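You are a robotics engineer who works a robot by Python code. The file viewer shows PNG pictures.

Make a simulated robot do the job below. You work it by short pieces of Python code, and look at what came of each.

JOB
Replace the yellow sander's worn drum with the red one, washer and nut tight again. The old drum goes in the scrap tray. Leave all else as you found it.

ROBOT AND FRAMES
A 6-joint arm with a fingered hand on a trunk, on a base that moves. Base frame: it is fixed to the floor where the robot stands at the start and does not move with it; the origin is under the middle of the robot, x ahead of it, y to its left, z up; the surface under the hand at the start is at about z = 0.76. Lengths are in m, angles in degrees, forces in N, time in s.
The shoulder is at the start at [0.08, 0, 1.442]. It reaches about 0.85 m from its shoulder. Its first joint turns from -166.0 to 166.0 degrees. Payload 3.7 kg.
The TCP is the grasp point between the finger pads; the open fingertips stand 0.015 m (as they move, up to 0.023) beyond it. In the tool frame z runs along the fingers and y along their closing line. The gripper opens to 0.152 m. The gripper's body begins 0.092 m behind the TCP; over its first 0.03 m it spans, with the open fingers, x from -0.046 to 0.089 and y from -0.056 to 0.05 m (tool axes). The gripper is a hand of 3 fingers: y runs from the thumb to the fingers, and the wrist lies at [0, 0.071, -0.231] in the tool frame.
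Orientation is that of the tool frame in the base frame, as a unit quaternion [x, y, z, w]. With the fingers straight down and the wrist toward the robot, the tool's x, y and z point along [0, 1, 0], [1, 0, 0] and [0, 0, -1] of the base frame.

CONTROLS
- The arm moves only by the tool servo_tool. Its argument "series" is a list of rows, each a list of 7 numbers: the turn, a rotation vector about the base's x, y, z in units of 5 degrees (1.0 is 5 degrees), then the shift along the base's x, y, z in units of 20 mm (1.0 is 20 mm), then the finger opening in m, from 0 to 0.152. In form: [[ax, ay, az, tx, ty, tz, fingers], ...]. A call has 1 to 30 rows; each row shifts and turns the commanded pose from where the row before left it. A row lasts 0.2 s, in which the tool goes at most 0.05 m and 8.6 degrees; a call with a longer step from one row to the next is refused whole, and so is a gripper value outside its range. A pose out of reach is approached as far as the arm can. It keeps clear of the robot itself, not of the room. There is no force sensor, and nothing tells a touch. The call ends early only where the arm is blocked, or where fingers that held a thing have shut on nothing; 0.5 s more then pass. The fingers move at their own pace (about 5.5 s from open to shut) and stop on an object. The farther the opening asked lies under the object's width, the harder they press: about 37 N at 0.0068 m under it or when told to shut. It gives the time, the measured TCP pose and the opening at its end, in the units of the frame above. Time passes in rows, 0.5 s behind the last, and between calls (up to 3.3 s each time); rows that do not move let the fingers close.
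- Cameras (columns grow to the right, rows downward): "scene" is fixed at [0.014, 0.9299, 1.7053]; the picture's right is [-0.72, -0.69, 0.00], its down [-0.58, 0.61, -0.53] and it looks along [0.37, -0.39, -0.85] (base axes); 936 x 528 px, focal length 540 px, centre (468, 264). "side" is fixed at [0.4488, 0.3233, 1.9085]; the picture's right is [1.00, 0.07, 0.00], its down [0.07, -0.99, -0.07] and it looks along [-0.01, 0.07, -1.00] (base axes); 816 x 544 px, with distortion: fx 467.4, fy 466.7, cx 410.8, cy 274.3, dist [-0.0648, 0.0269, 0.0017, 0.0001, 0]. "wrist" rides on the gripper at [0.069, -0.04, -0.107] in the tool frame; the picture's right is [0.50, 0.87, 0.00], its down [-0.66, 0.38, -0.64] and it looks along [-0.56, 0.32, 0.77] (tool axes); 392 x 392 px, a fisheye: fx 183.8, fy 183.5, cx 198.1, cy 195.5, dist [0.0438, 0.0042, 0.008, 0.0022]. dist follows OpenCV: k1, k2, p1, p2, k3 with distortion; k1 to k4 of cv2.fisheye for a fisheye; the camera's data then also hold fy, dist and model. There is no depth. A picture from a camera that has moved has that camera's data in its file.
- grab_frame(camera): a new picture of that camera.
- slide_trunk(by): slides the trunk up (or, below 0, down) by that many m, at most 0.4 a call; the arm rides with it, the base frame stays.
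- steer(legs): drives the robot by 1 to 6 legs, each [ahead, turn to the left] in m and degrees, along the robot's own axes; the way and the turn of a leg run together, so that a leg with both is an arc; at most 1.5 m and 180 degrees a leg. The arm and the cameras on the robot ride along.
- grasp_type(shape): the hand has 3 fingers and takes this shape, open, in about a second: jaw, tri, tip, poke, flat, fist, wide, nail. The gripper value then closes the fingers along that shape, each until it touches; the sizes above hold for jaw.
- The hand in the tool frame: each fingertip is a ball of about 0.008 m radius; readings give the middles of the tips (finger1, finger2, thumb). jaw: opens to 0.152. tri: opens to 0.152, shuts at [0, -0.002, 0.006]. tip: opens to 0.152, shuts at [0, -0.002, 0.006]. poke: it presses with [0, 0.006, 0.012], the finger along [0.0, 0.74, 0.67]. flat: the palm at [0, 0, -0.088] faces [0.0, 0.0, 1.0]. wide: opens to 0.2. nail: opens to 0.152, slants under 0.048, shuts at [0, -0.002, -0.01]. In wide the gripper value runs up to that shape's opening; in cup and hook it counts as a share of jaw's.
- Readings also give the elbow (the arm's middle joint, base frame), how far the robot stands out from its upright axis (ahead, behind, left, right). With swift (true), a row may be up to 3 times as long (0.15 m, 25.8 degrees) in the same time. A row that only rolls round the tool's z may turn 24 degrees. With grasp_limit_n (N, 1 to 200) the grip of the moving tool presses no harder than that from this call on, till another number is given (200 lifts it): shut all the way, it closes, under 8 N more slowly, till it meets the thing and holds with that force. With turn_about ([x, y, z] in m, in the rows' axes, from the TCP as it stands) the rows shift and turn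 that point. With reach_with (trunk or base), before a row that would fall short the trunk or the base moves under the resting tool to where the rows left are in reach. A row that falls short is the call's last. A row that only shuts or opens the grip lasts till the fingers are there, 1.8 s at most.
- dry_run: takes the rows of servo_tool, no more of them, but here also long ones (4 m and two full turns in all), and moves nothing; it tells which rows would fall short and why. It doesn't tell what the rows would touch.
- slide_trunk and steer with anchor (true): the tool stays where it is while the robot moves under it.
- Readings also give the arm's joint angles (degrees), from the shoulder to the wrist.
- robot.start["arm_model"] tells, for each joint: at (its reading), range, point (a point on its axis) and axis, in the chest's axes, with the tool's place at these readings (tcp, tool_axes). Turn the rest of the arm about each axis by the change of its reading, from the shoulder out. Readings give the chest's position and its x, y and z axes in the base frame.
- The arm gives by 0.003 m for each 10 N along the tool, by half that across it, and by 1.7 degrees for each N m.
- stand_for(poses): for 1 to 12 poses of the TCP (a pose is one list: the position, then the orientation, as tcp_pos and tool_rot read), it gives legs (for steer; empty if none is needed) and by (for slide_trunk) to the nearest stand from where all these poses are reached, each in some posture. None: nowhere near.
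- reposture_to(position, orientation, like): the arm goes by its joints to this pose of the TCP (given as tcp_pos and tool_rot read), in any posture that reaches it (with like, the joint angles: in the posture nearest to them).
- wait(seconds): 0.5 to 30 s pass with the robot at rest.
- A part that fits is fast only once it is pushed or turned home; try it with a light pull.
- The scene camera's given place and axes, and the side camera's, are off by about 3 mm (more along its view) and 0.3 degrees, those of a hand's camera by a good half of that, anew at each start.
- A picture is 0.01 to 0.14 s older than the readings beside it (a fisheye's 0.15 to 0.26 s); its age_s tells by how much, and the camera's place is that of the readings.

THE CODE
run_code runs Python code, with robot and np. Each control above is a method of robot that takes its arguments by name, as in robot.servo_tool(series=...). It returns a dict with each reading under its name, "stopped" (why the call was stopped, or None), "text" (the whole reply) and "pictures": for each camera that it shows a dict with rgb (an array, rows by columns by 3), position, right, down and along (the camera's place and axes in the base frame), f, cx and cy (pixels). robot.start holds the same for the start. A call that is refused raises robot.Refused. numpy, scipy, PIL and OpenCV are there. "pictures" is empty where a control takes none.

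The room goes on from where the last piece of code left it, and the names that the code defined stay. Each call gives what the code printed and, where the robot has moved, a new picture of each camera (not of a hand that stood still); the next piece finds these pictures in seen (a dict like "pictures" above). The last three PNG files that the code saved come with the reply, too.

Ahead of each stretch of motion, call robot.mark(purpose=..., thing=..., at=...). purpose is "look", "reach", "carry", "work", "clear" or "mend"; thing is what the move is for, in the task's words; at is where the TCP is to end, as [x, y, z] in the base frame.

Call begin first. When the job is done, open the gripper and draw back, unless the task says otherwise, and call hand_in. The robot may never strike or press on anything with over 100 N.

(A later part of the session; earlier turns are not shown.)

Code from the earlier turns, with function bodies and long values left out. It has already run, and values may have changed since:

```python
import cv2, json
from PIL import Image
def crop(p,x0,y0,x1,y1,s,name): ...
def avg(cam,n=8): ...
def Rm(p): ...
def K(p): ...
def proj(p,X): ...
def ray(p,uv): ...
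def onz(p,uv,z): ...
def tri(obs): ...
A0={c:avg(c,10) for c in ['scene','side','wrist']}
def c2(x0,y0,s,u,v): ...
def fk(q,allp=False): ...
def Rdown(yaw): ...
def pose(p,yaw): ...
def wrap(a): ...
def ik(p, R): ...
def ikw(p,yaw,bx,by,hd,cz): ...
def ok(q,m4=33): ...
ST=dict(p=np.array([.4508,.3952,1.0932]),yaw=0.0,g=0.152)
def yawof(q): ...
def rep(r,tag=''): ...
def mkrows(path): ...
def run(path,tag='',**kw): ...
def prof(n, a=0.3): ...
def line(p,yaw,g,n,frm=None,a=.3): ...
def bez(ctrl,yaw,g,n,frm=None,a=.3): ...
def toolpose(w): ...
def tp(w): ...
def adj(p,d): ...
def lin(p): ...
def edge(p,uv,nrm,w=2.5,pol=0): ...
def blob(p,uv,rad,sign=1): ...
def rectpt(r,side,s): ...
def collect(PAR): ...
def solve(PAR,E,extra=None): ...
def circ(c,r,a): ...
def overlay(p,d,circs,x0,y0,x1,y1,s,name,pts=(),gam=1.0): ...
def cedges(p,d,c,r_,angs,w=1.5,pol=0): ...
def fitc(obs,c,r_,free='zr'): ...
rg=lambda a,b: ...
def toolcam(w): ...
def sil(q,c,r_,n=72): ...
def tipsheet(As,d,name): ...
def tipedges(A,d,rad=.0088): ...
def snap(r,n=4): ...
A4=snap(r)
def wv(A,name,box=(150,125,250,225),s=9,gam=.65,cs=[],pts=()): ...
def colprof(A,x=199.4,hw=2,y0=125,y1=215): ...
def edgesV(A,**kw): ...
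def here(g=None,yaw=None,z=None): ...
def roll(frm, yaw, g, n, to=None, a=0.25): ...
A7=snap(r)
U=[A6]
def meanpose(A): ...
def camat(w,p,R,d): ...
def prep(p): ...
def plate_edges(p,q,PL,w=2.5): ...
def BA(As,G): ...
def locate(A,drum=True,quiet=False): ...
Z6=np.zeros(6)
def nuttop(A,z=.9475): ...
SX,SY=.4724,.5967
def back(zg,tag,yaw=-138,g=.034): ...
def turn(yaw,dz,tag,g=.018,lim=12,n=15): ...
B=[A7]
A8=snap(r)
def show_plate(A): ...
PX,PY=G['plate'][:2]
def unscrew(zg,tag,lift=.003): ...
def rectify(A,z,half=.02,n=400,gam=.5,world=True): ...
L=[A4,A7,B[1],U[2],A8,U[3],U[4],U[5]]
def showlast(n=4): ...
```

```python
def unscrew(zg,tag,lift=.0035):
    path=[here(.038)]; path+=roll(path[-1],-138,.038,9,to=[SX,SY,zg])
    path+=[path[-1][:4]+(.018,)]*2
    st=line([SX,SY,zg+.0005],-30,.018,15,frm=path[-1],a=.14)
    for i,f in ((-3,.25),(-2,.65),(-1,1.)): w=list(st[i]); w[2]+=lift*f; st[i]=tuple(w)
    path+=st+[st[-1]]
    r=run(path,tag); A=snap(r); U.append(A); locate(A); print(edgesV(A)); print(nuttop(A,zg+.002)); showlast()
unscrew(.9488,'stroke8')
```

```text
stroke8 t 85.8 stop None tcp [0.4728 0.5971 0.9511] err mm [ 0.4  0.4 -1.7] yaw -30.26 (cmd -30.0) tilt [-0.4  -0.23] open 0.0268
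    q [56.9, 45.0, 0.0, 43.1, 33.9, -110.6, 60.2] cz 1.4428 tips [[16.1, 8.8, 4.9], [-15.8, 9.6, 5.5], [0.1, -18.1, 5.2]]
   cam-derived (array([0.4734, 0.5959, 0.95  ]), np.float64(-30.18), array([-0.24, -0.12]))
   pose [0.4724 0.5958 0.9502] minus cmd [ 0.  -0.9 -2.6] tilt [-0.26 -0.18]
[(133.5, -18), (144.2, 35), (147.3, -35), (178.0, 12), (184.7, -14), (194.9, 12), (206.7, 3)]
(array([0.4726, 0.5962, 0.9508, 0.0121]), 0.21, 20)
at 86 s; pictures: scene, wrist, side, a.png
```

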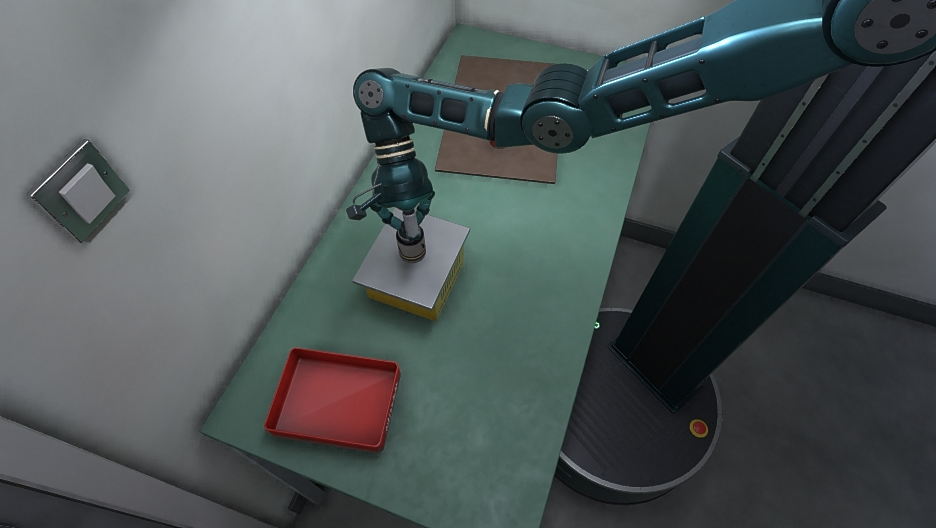

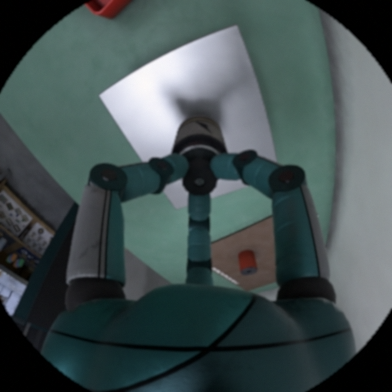

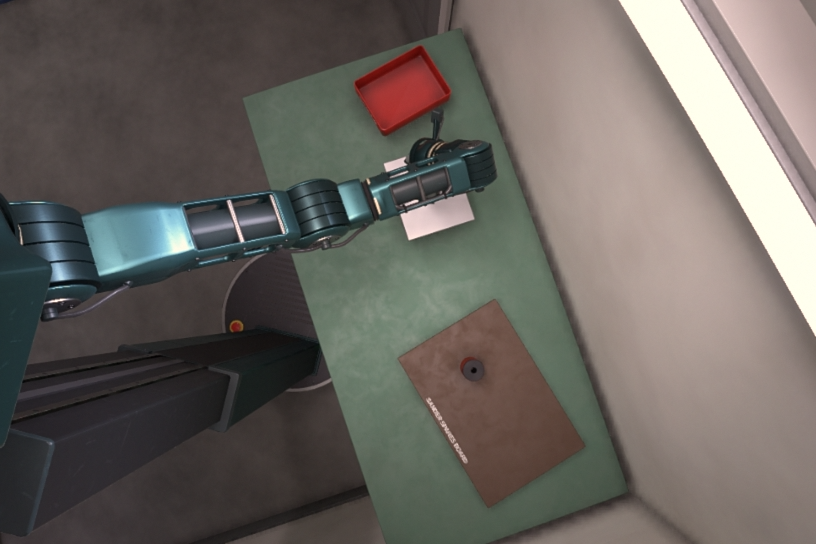

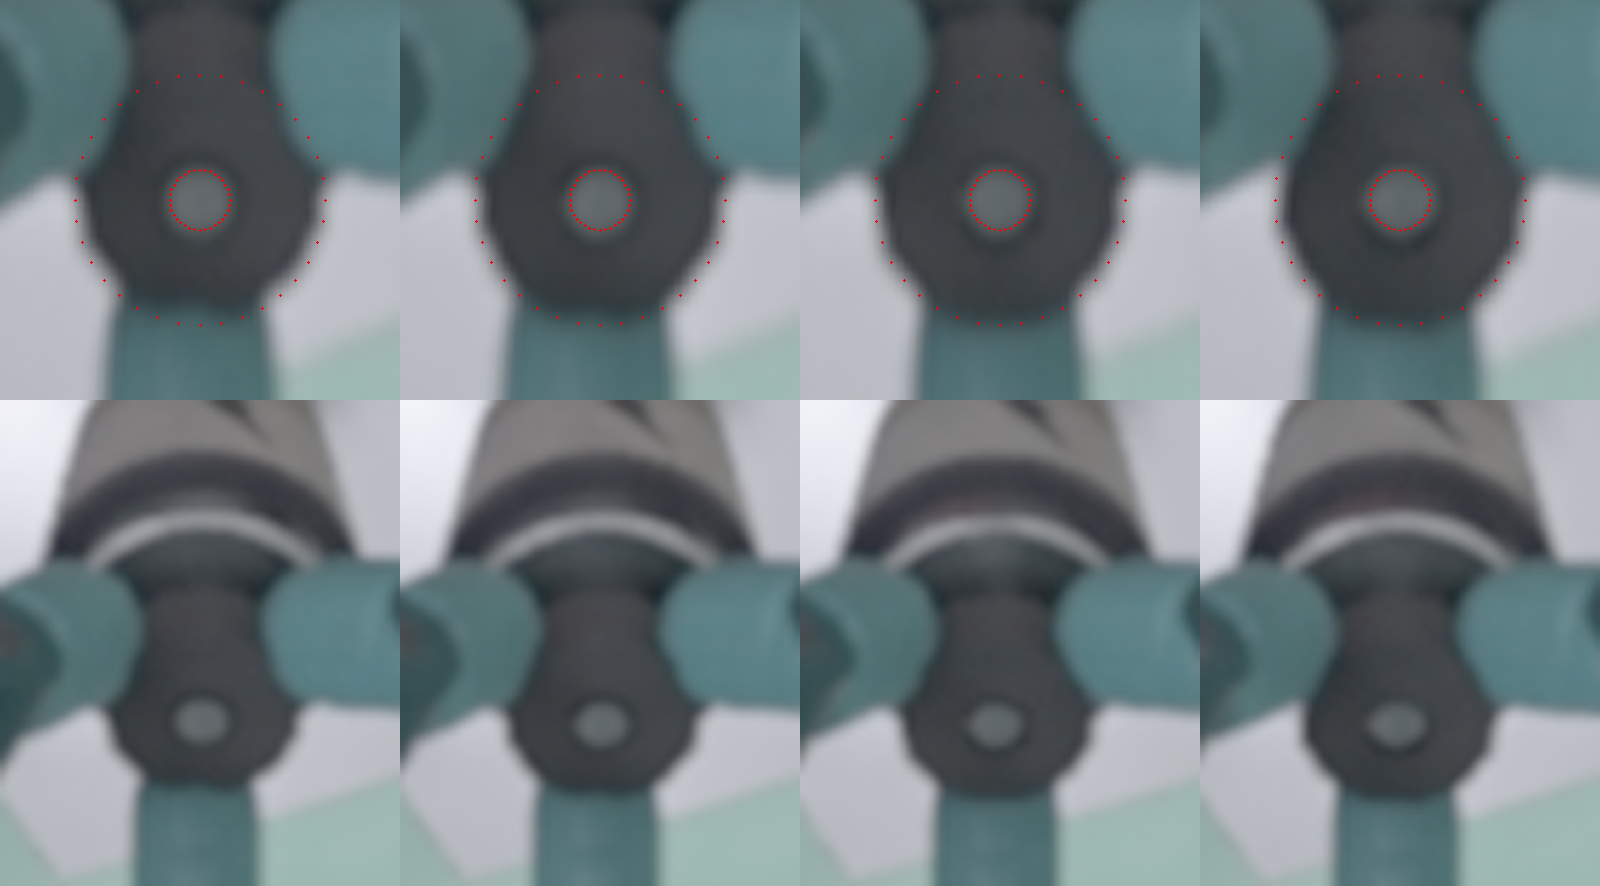

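```python
def unscrew(zg,tag,lift=.003,g=.040):
    path=[here(g)]; path+=roll(path[-1],-138,g,9,to=[SX,SY,zg])
    path+=[path[-1][:4]+(.018,)]*2
    st=line([SX,SY,zg+.0005],-30,.018,15,frm=path[-1],a=.14)
    for i,f in ((-3,.25),(-2,.65),(-1,1.)): w=list(st[i]); w[2]+=lift*f; st[i]=tuple(w)
    path+=st+[st[-1]]
    r=run(path,tag); A=snap(r); U.append(A); locate(A); print(edgesV(A)); v=nuttop(A,zg+.002); print(v); showlast(); return A,v[0][2]
zg=.9488; last=.9508
for k in (9,10):
    zg+=.0005; A,zt=unscrew(zg,f'stroke{k}')
    if A['r']['stopped'] or zt-last>.0014 or A['pose'][0][2]-ST['p'][2]>-.0008: break
    last=zt
```

```text
stroke9 t 93.7 stop None tcp [0.4727 0.5974 0.9511] err mm [ 0.3  0.7 -1.7] yaw -30.51 (cmd -30.0) tilt [-0.2  -0.11] open 0.0241
    q [56.9, 44.8, 0.0, 43.5, 34.0, -110.5, 60.6] cz 1.4429 tips [[16.1, 8.8, 4.9], [-15.8, 9.6, 5.5], [0.1, -18.1, 5.2]]
   cam-derived (array([0.4722, 0.5967, 0.9502]), np.float64(-30.55), array([-0.31, -0.1 ]))
   pose [0.4723 0.5961 0.9504] minus cmd [-0.1 -0.6 -2.4] tilt [-0.2  -0.22]
[(134.2, -21), (144.7, 25), (147.7, -23), (154.4, -3), (159.5, 3), (178.1, 12), (185.0, -17), (187.7, 3), (195.8, 13)]
(array([0.4726, 0.5962, 0.9507, 0.0123]), 0.08, 20)
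stroke10 t 101.6 stop None tcp [0.4727 0.597  0.9512] err mm [ 0.3  0.3 -2.1] yaw -30.77 (cmd -30.0) tilt [-0.2  -0.11] open 0.0221
    q [57.0, 44.8, 0.0, 43.5, 34.1, -110.5, 60.6] cz 1.4428 tips [[16.1, 8.8, 4.9], [-16.0, 9.2, 6.2], [0.9, -17.8, 6.9]]
   cam-derived (array([0.4724, 0.5961, 0.9502]), np.float64(-30.58), array([-0.25, -0.09]))
   pose [0.4723 0.5958 0.9503] minus cmd [-0.1 -0.9 -3. ] tilt [-0.2  -0.11]
[(133.4, -21), (144.0, 39), (147.1, -33), (154.3, -3), (177.5, 11), (184.5, -14), (187.2, 4), (195.6, 12), (204.8, 3)]
(array([0.4726, 0.5962, 0.9513, 0.0122]), 0.11, 20)
at 102 s; pictures: scene, wrist, side, a.png
```

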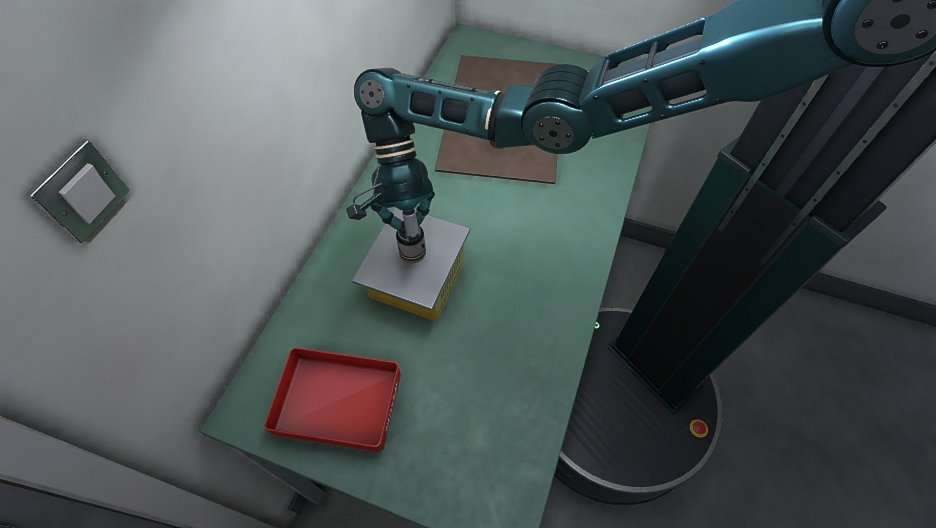

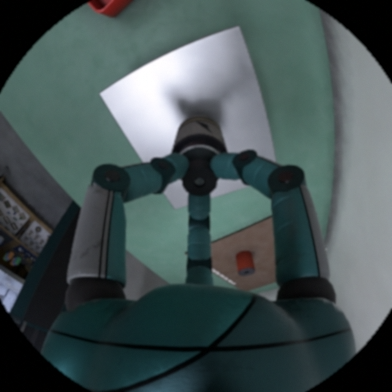

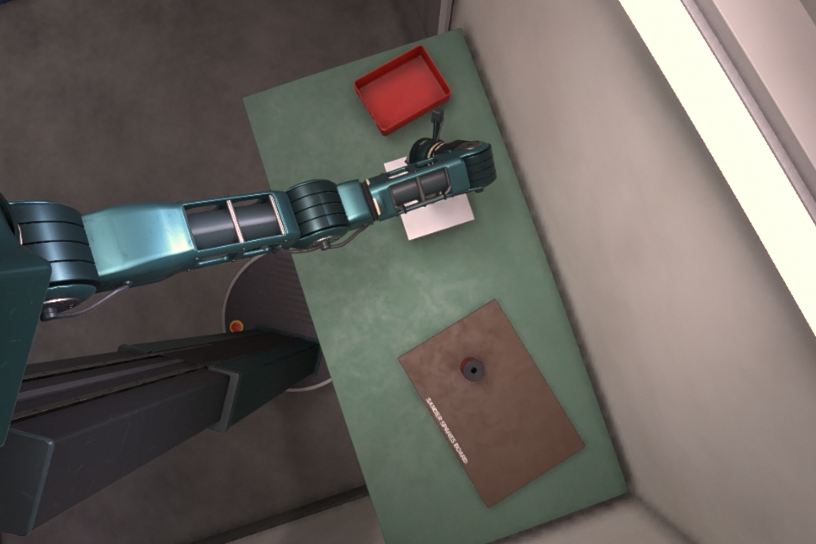

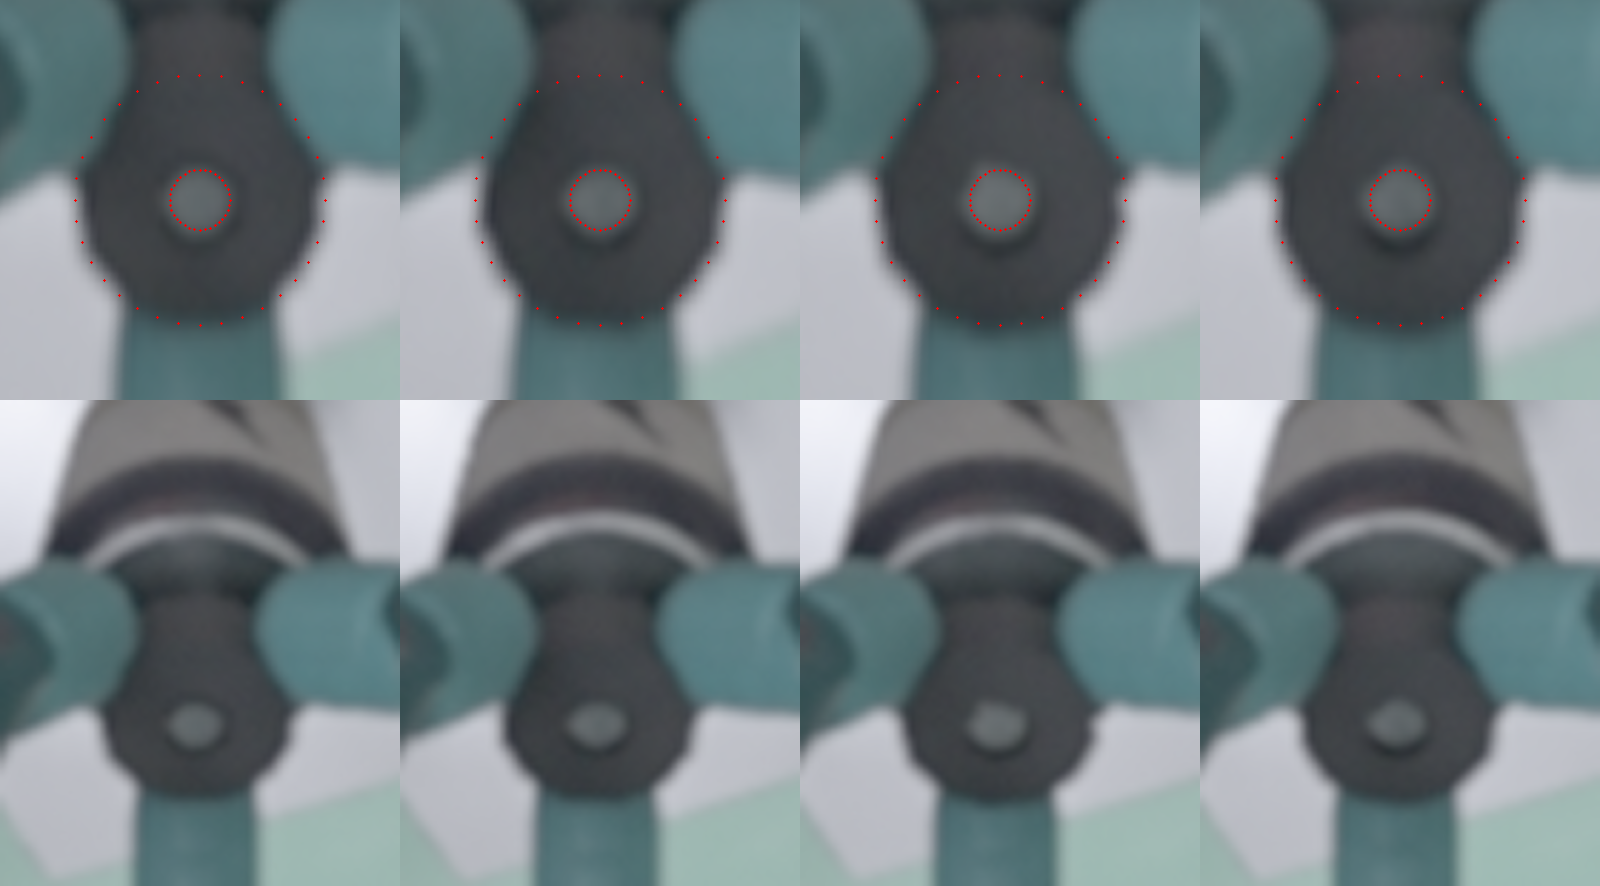

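```python
zg=.9503
path=[here(.040)]; path+=roll(path[-1],-138,.040,9,to=[SX,SY,zg]); path+=[path[-1]]
r=run(path,'back10'); B.append(snap(r,8)); locate(B[-1]); print(nuttop(B[-1],.951)); print(edgesV(B[-1]))
Image.fromarray(np.hstack([rectify(A,.9493) for A in (A4,A7,B[1],B[-1])])).save('a.png')
Image.fromarray(np.hstack([wv(A,None,box=(165,125,235,210),s=8,gam=.5) for A in (A7,B[-1])])).save('b.png')
Image.fromarray(np.hstack([overlay(A['scene'],Z6,[],392,212,430,262,12,None,gam=.55) for A in (A0,A7,B[-1])])).save('c.png')
```

```text
back10 t 105.5 stop None tcp [0.4725 0.5962 0.9499] err mm [ 0.1 -0.5 -0.4] yaw -138.52 (cmd -138.0) tilt [-0.06  0.15] open 0.0403
    q [52.2, 21.7, 0.0, 85.2, 8.9, -67.7, 167.1] cz 1.4412 tips [[23.7, 14.6, 5.7], [-25.1, 14.7, 5.8], [0.0, -27.0, 6.3]]
   cam-derived (array([0.4726, 0.5952, 0.9499]), np.float64(-138.49), array([-0.17,  0.13]))
   pose [0.4729 0.5969 0.95  ] minus cmd [ 0.5  0.2 -0.3] tilt [-0.07  0.14]
(array([0.4726, 0.5962, 0.95  , 0.0126]), 0.07, 35)
[(134.6, -24), (144.7, 44), (147.8, -39), (167.6, 11), (178.3, 47), (185.3, -61), (187.9, 15), (196.3, -11), (204.2, 4)]
at 106 s; pictures: scene, wrist, side, a.png, b.png, c.png
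```

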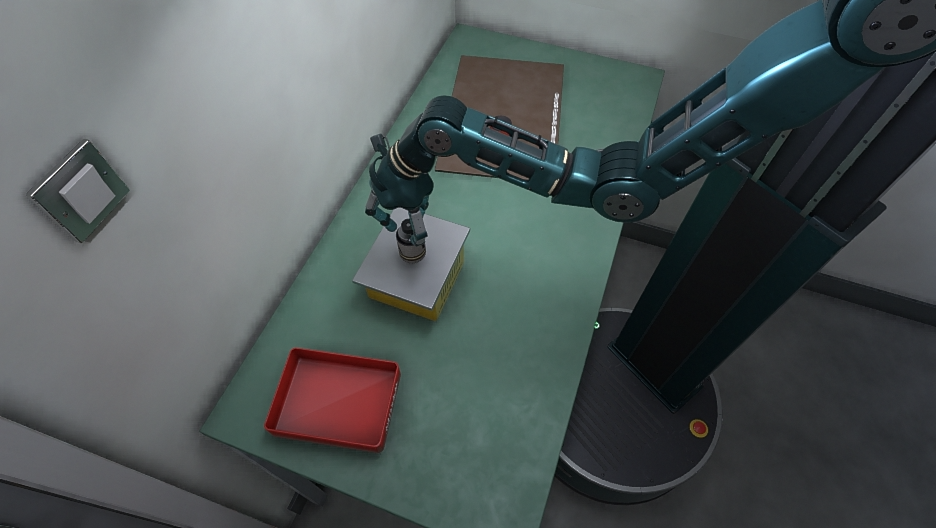

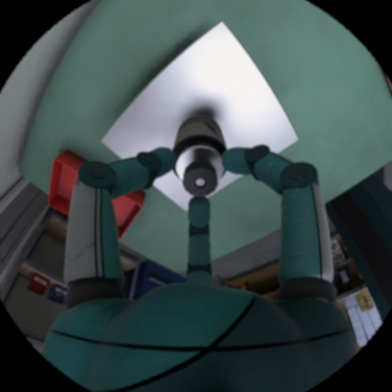

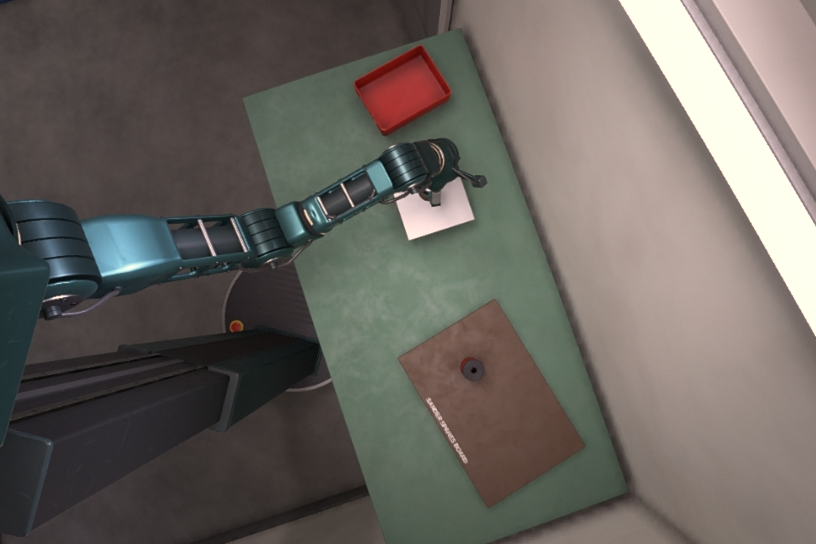

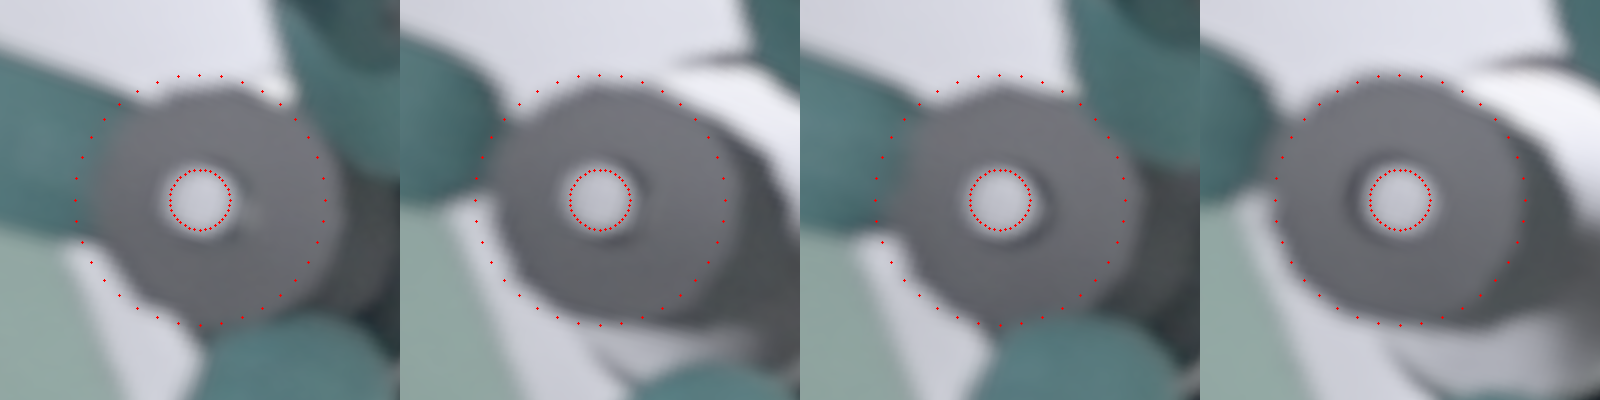

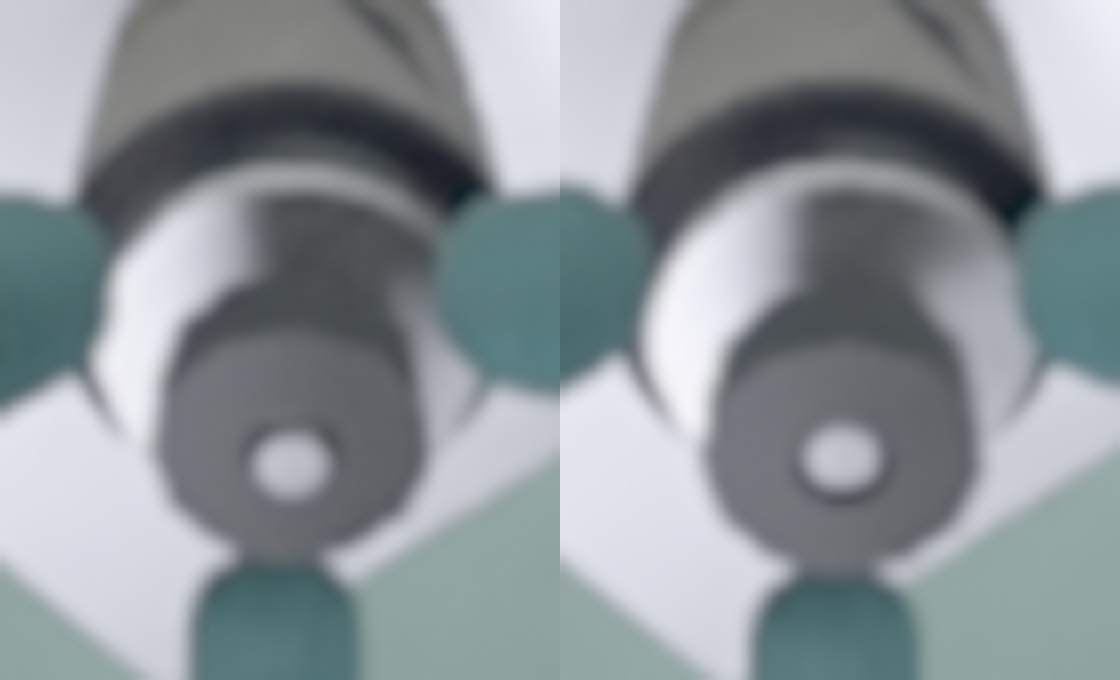

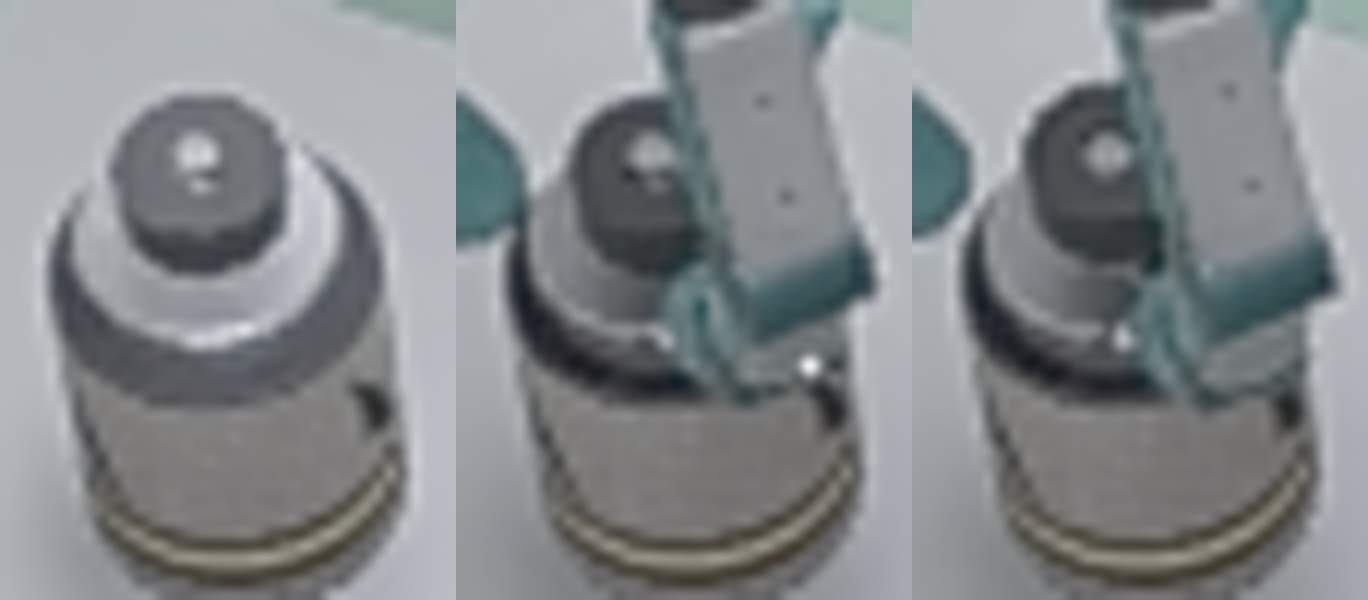

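```python
ST['yaw']-=.5
def unscrew(zg,tag,lift=.003,g=.040,ret=True):
    if ret: path=[here(g)]; path+=roll(path[-1],-138,g,9,to=[SX,SY,zg]); path+=[path[-1][:4]+(.018,)]*2
    else: path=[here(.018)]*2
    st=line([SX,SY,zg+.0004],-30,.018,15,frm=path[-1],a=.14)
    for i,f in ((-3,.25),(-2,.65),(-1,1.)): w=list(st[i]); w[2]+=lift*f; st[i]=tuple(w)
    path+=st+[st[-1]]
    r=run(path,tag); A=snap(r); U.append(A); locate(A); v=nuttop(A,zg+.002); print(v); showlast(); return A,v[0][2]
last=.9513
for k in (11,12,13):
    A,zt=unscrew(zg,f'stroke{k}',ret=k>11); zg+=.000375
    if A['r']['stopped'] or zt-last>.0014 or A['pose'][0][2]-ST['p'][2]>-.001 or A['r']['opening']>.028: break
    last=zt
```

```text
stroke11 t 110.4 stop None tcp [0.4724 0.5964 0.9501] err mm [ 0.  -0.3 -3.6] yaw -29.74 (cmd -30.0) tilt [-0.26 -0.02] open 0.0266
    q [56.9, 45.1, 0.0, 42.6, 33.7, -110.5, 59.5] cz 1.4418 tips [[16.2, 8.5, 5.2], [-16.6, 8.9, 5.2], [-0.2, -19.3, 5.0]]
   cam-derived (array([0.4726, 0.5964, 0.9492]), np.float64(-29.58), array([-0.23, -0.24]))
   pose [0.4723 0.5959 0.9497] minus cmd [-0.1 -0.8 -4. ] tilt [-0.21 -0.18]
(array([0.4726, 0.5962, 0.9516, 0.0122]), 0.17, 20)
stroke12 t 118.5 stop None tcp [0.4722 0.5949 0.9491] err mm [-0.2 -1.8 -5. ] yaw -30.00 (cmd -30.0) tilt [-0.17  0.3 ] open 0.0273
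    q [57.0, 44.6, 0.0, 43.7, 34.0, -110.7, 60.0] cz 1.4424 tips [[17.2, 10.1, 4.9], [-14.4, 9.5, 3.4], [0.4, -19.6, 4.5]]
   cam-derived (array([0.4718, 0.5953, 0.9497]), np.float64(-30.02), array([-0.17,  0.12]))
   pose [0.4718 0.5947 0.9499] minus cmd [-0.6 -2.  -4.1] tilt [-0.15  0.1 ]
(array([0.4726, 0.5962, 0.9522, 0.0122]), 0.13, 19)
stroke13 t 126.6 stop None tcp [0.4725 0.5956 0.9504] err mm [ 0.1 -1.1 -4. ] yaw -30.10 (cmd -30.0) tilt [-0.45 -0.13] open 0.0276
    q [56.9, 44.9, 0.0, 43.1, 34.0, -110.7, 60.1] cz 1.4424 tips [[17.2, 10.1, 4.9], [-16.3, 8.9, 3.6], [0.3, -17.5, 4.8]]
   cam-derived (array([0.4718, 0.5964, 0.95  ]), np.float64(-30.07), array([-0.33, -0.06]))
   pose [0.4711 0.5953 0.95  ] minus cmd [-1.3 -1.4 -4.4] tilt [-0.36 -0.13]
(array([0.4726, 0.5962, 0.9525, 0.0121]), 0.09, 20)
at 127 s; pictures: scene, wrist, side, a.png
```

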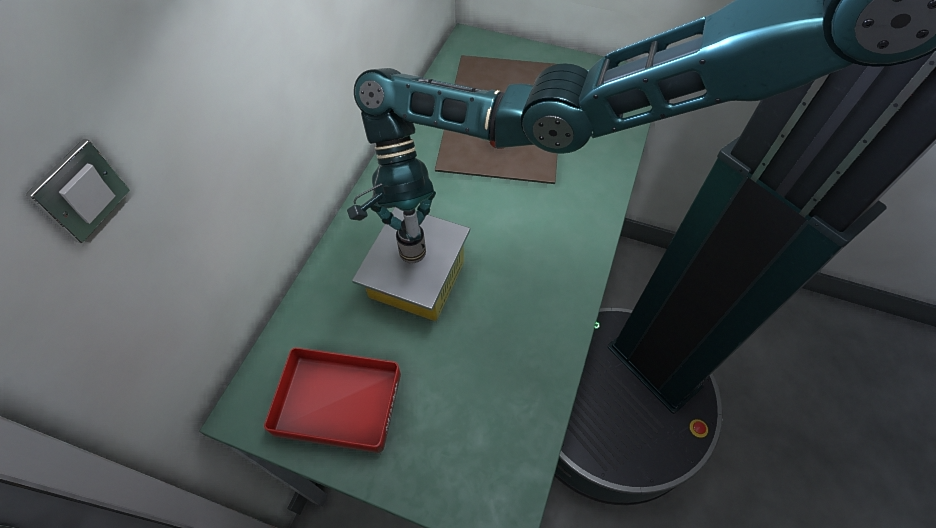

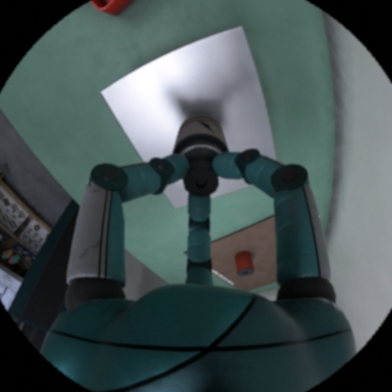

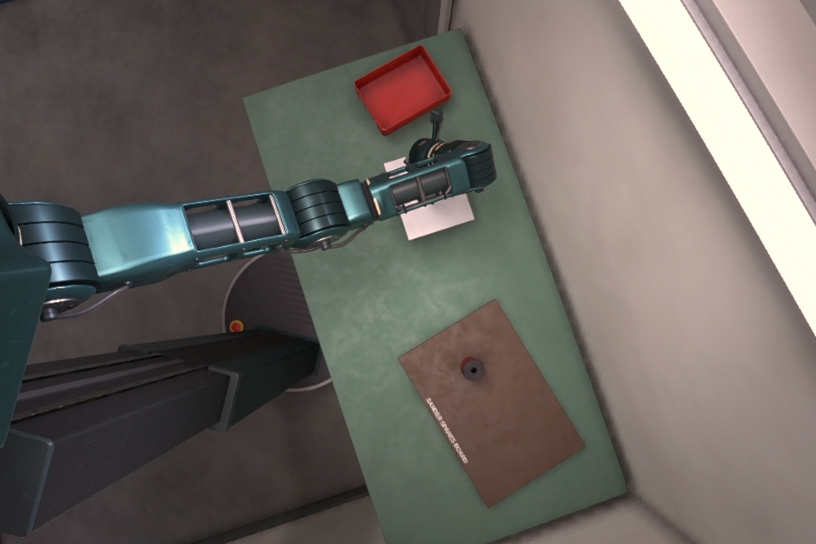

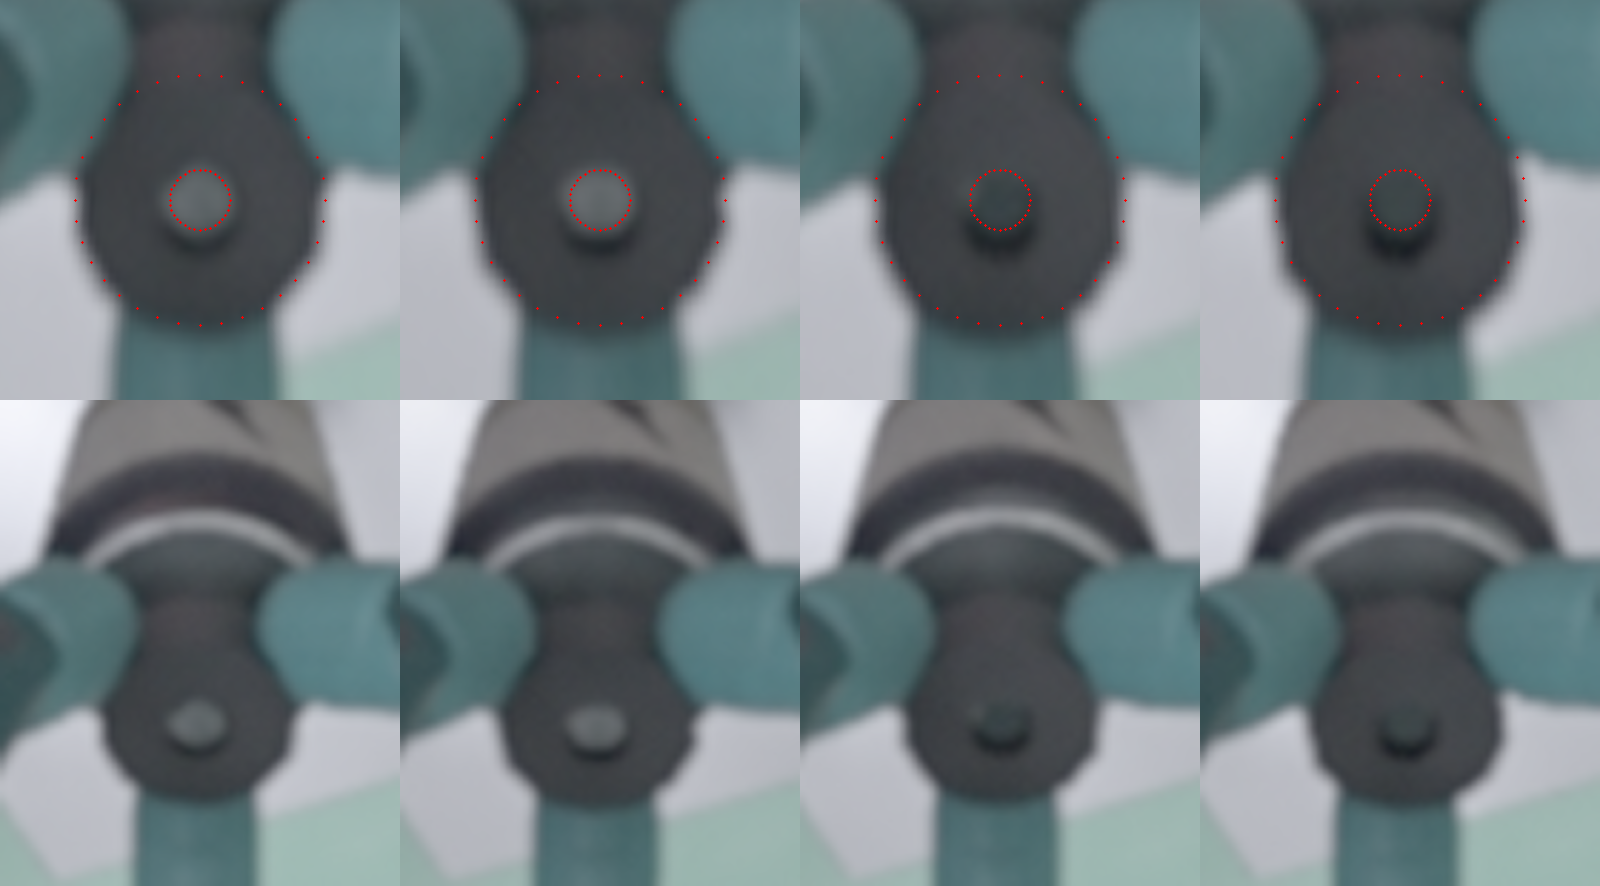

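```python
last=zt
for k in (14,15,16):
    A,zt=unscrew(zg,f'stroke{k}',lift=.002,g=.041); zg+=.000375
    if A['r']['stopped'] or zt-last>.0012 or A['pose'][0][2]-ST['p'][2]>-.0008 or A['r']['opening']>.029: break
    last=zt
```

```text
stroke14 t 134.5 stop None tcp [0.4721 0.5961 0.9498] err mm [-0.3 -0.6 -4. ] yaw -30.10 (cmd -30.0) tilt [-0.3  -0.17] open 0.0248
    q [56.8, 45.3, 0.0, 42.3, 33.8, -110.3, 60.0] cz 1.4424 tips [[16.8, 10.2, 5.1], [-15.6, 8.7, 4.5], [0.2, -17.6, 3.9]]
   cam-derived (array([0.4712, 0.5959, 0.9499]), np.float64(-29.96), array([-0.27, -0.16]))
   pose [0.472  0.5958 0.9502] minus cmd [-0.4 -0.9 -3.6] tilt [-0.23 -0.19]
(array([0.4726, 0.5962, 0.9528, 0.0122]), 0.09, 19)
stroke15 t 142.3 stop None tcp [0.4728 0.5963 0.9522] err mm [ 0.4 -0.4 -2. ] yaw -30.00 (cmd -30.0) tilt [-0.26 -0.02] open 0.0284
    q [56.9, 45.1, 0.0, 43.0, 33.9, -110.6, 60.0] cz 1.4416 tips [[16.8, 10.2, 5.1], [-15.6, 8.7, 4.5], [-0.4, -19.4, 3.9]]
   cam-derived (array([0.4734, 0.5958, 0.951 ]), np.float64(-29.9), array([-0.18, -0.01]))
   pose [0.472  0.5959 0.9514] minus cmd [-0.4 -0.8 -2.8] tilt [-0.19 -0.07]
(array([0.4726, 0.5962, 0.9557, 0.0115]), 0.35, 19)
at 142 s; pictures: scene, wrist, side, a.png
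```

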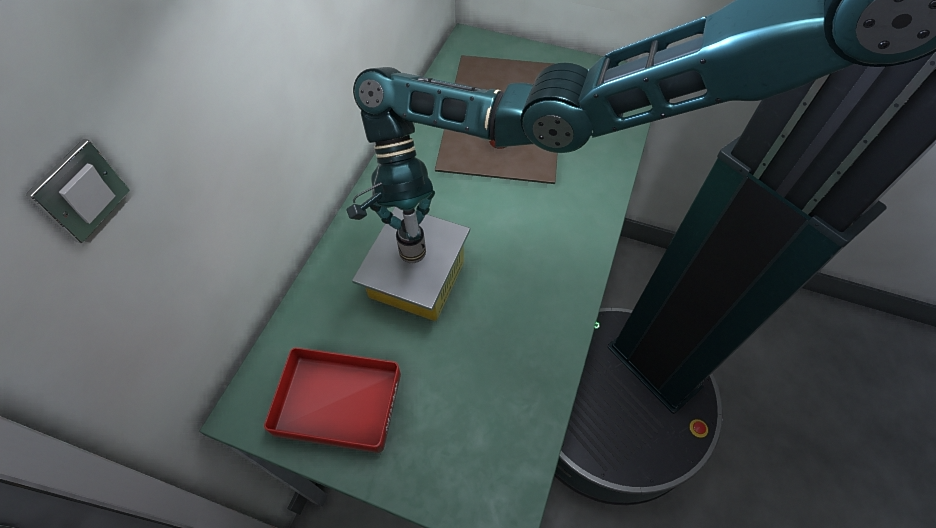

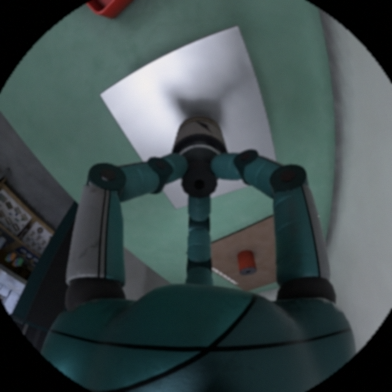

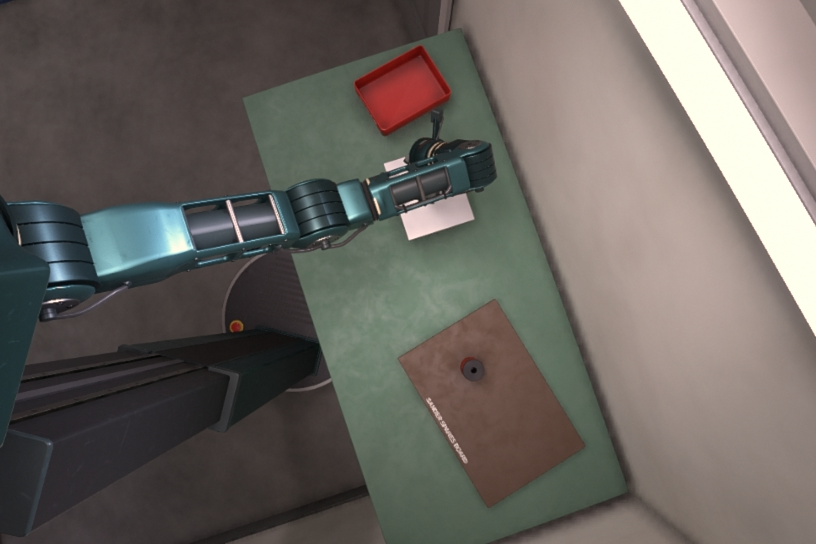

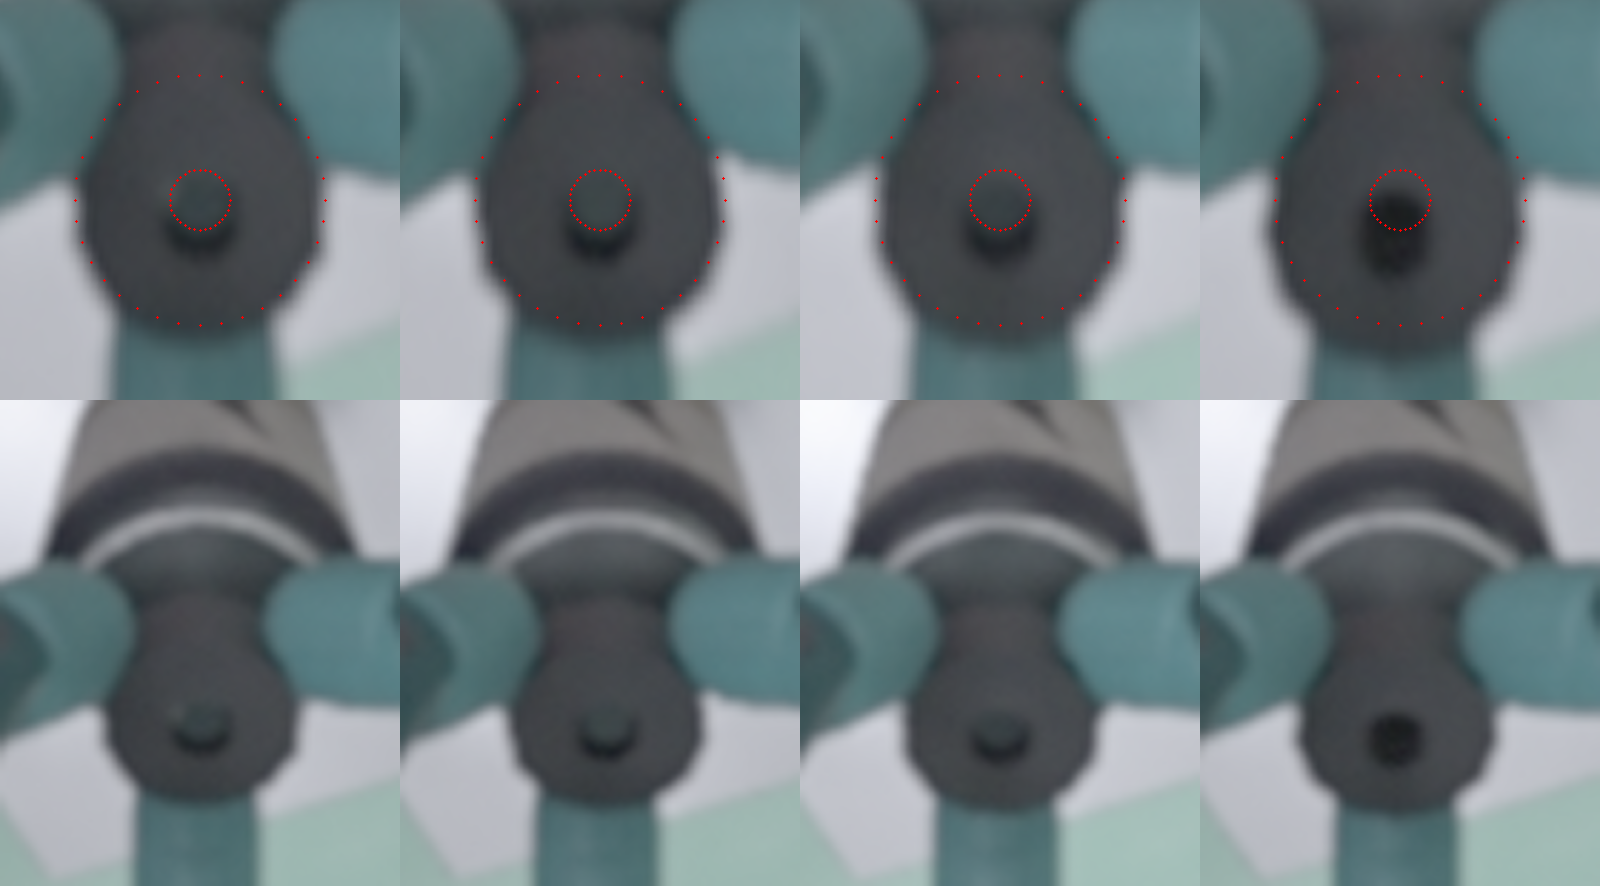

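```python
ST['p'][2]-=.0025
robot.mark(purpose='carry',thing='nut',at=[0.445,0.517,0.875])
path=line([SX,SY,.960],-31,.018,3); path+=[path[-1]]
r=run(path,'lift nut'); A9=snap(r); locate(A9); print(nuttop(A9,.962))
Image.fromarray(np.hstack([wv(A,None,box=(165,115,235,210),s=8,gam=.5) for A in (U[-1],A9)])).save('a.png')
```

```text
lift nut t 143.6 stop None tcp [0.4712 0.5969 0.9589] err mm [-1.2  0.2 -1.1] yaw -30.92 (cmd -31.0) tilt [-0.2  -0.11] open 0.0284
    q [56.9, 44.4, 0.0, 46.2, 34.8, -112.1, 62.4] cz 1.4416 tips [[16.8, 10.2, 5.1], [-15.6, 8.7, 4.5], [-0.4, -19.4, 3.9]]
   cam-derived (array([0.4724, 0.5965, 0.9584]), np.float64(-30.94), array([-0.27, -0.  ]))
   pose [0.4717 0.5964 0.9594] minus cmd [-0.7 -0.3 -0.6] tilt [-0.22 -0.05]
(array([0.4726, 0.5962, 0.9615, 0.0129]), 0.51, 20)
at 144 s; pictures: scene, wrist, side, a.png
```

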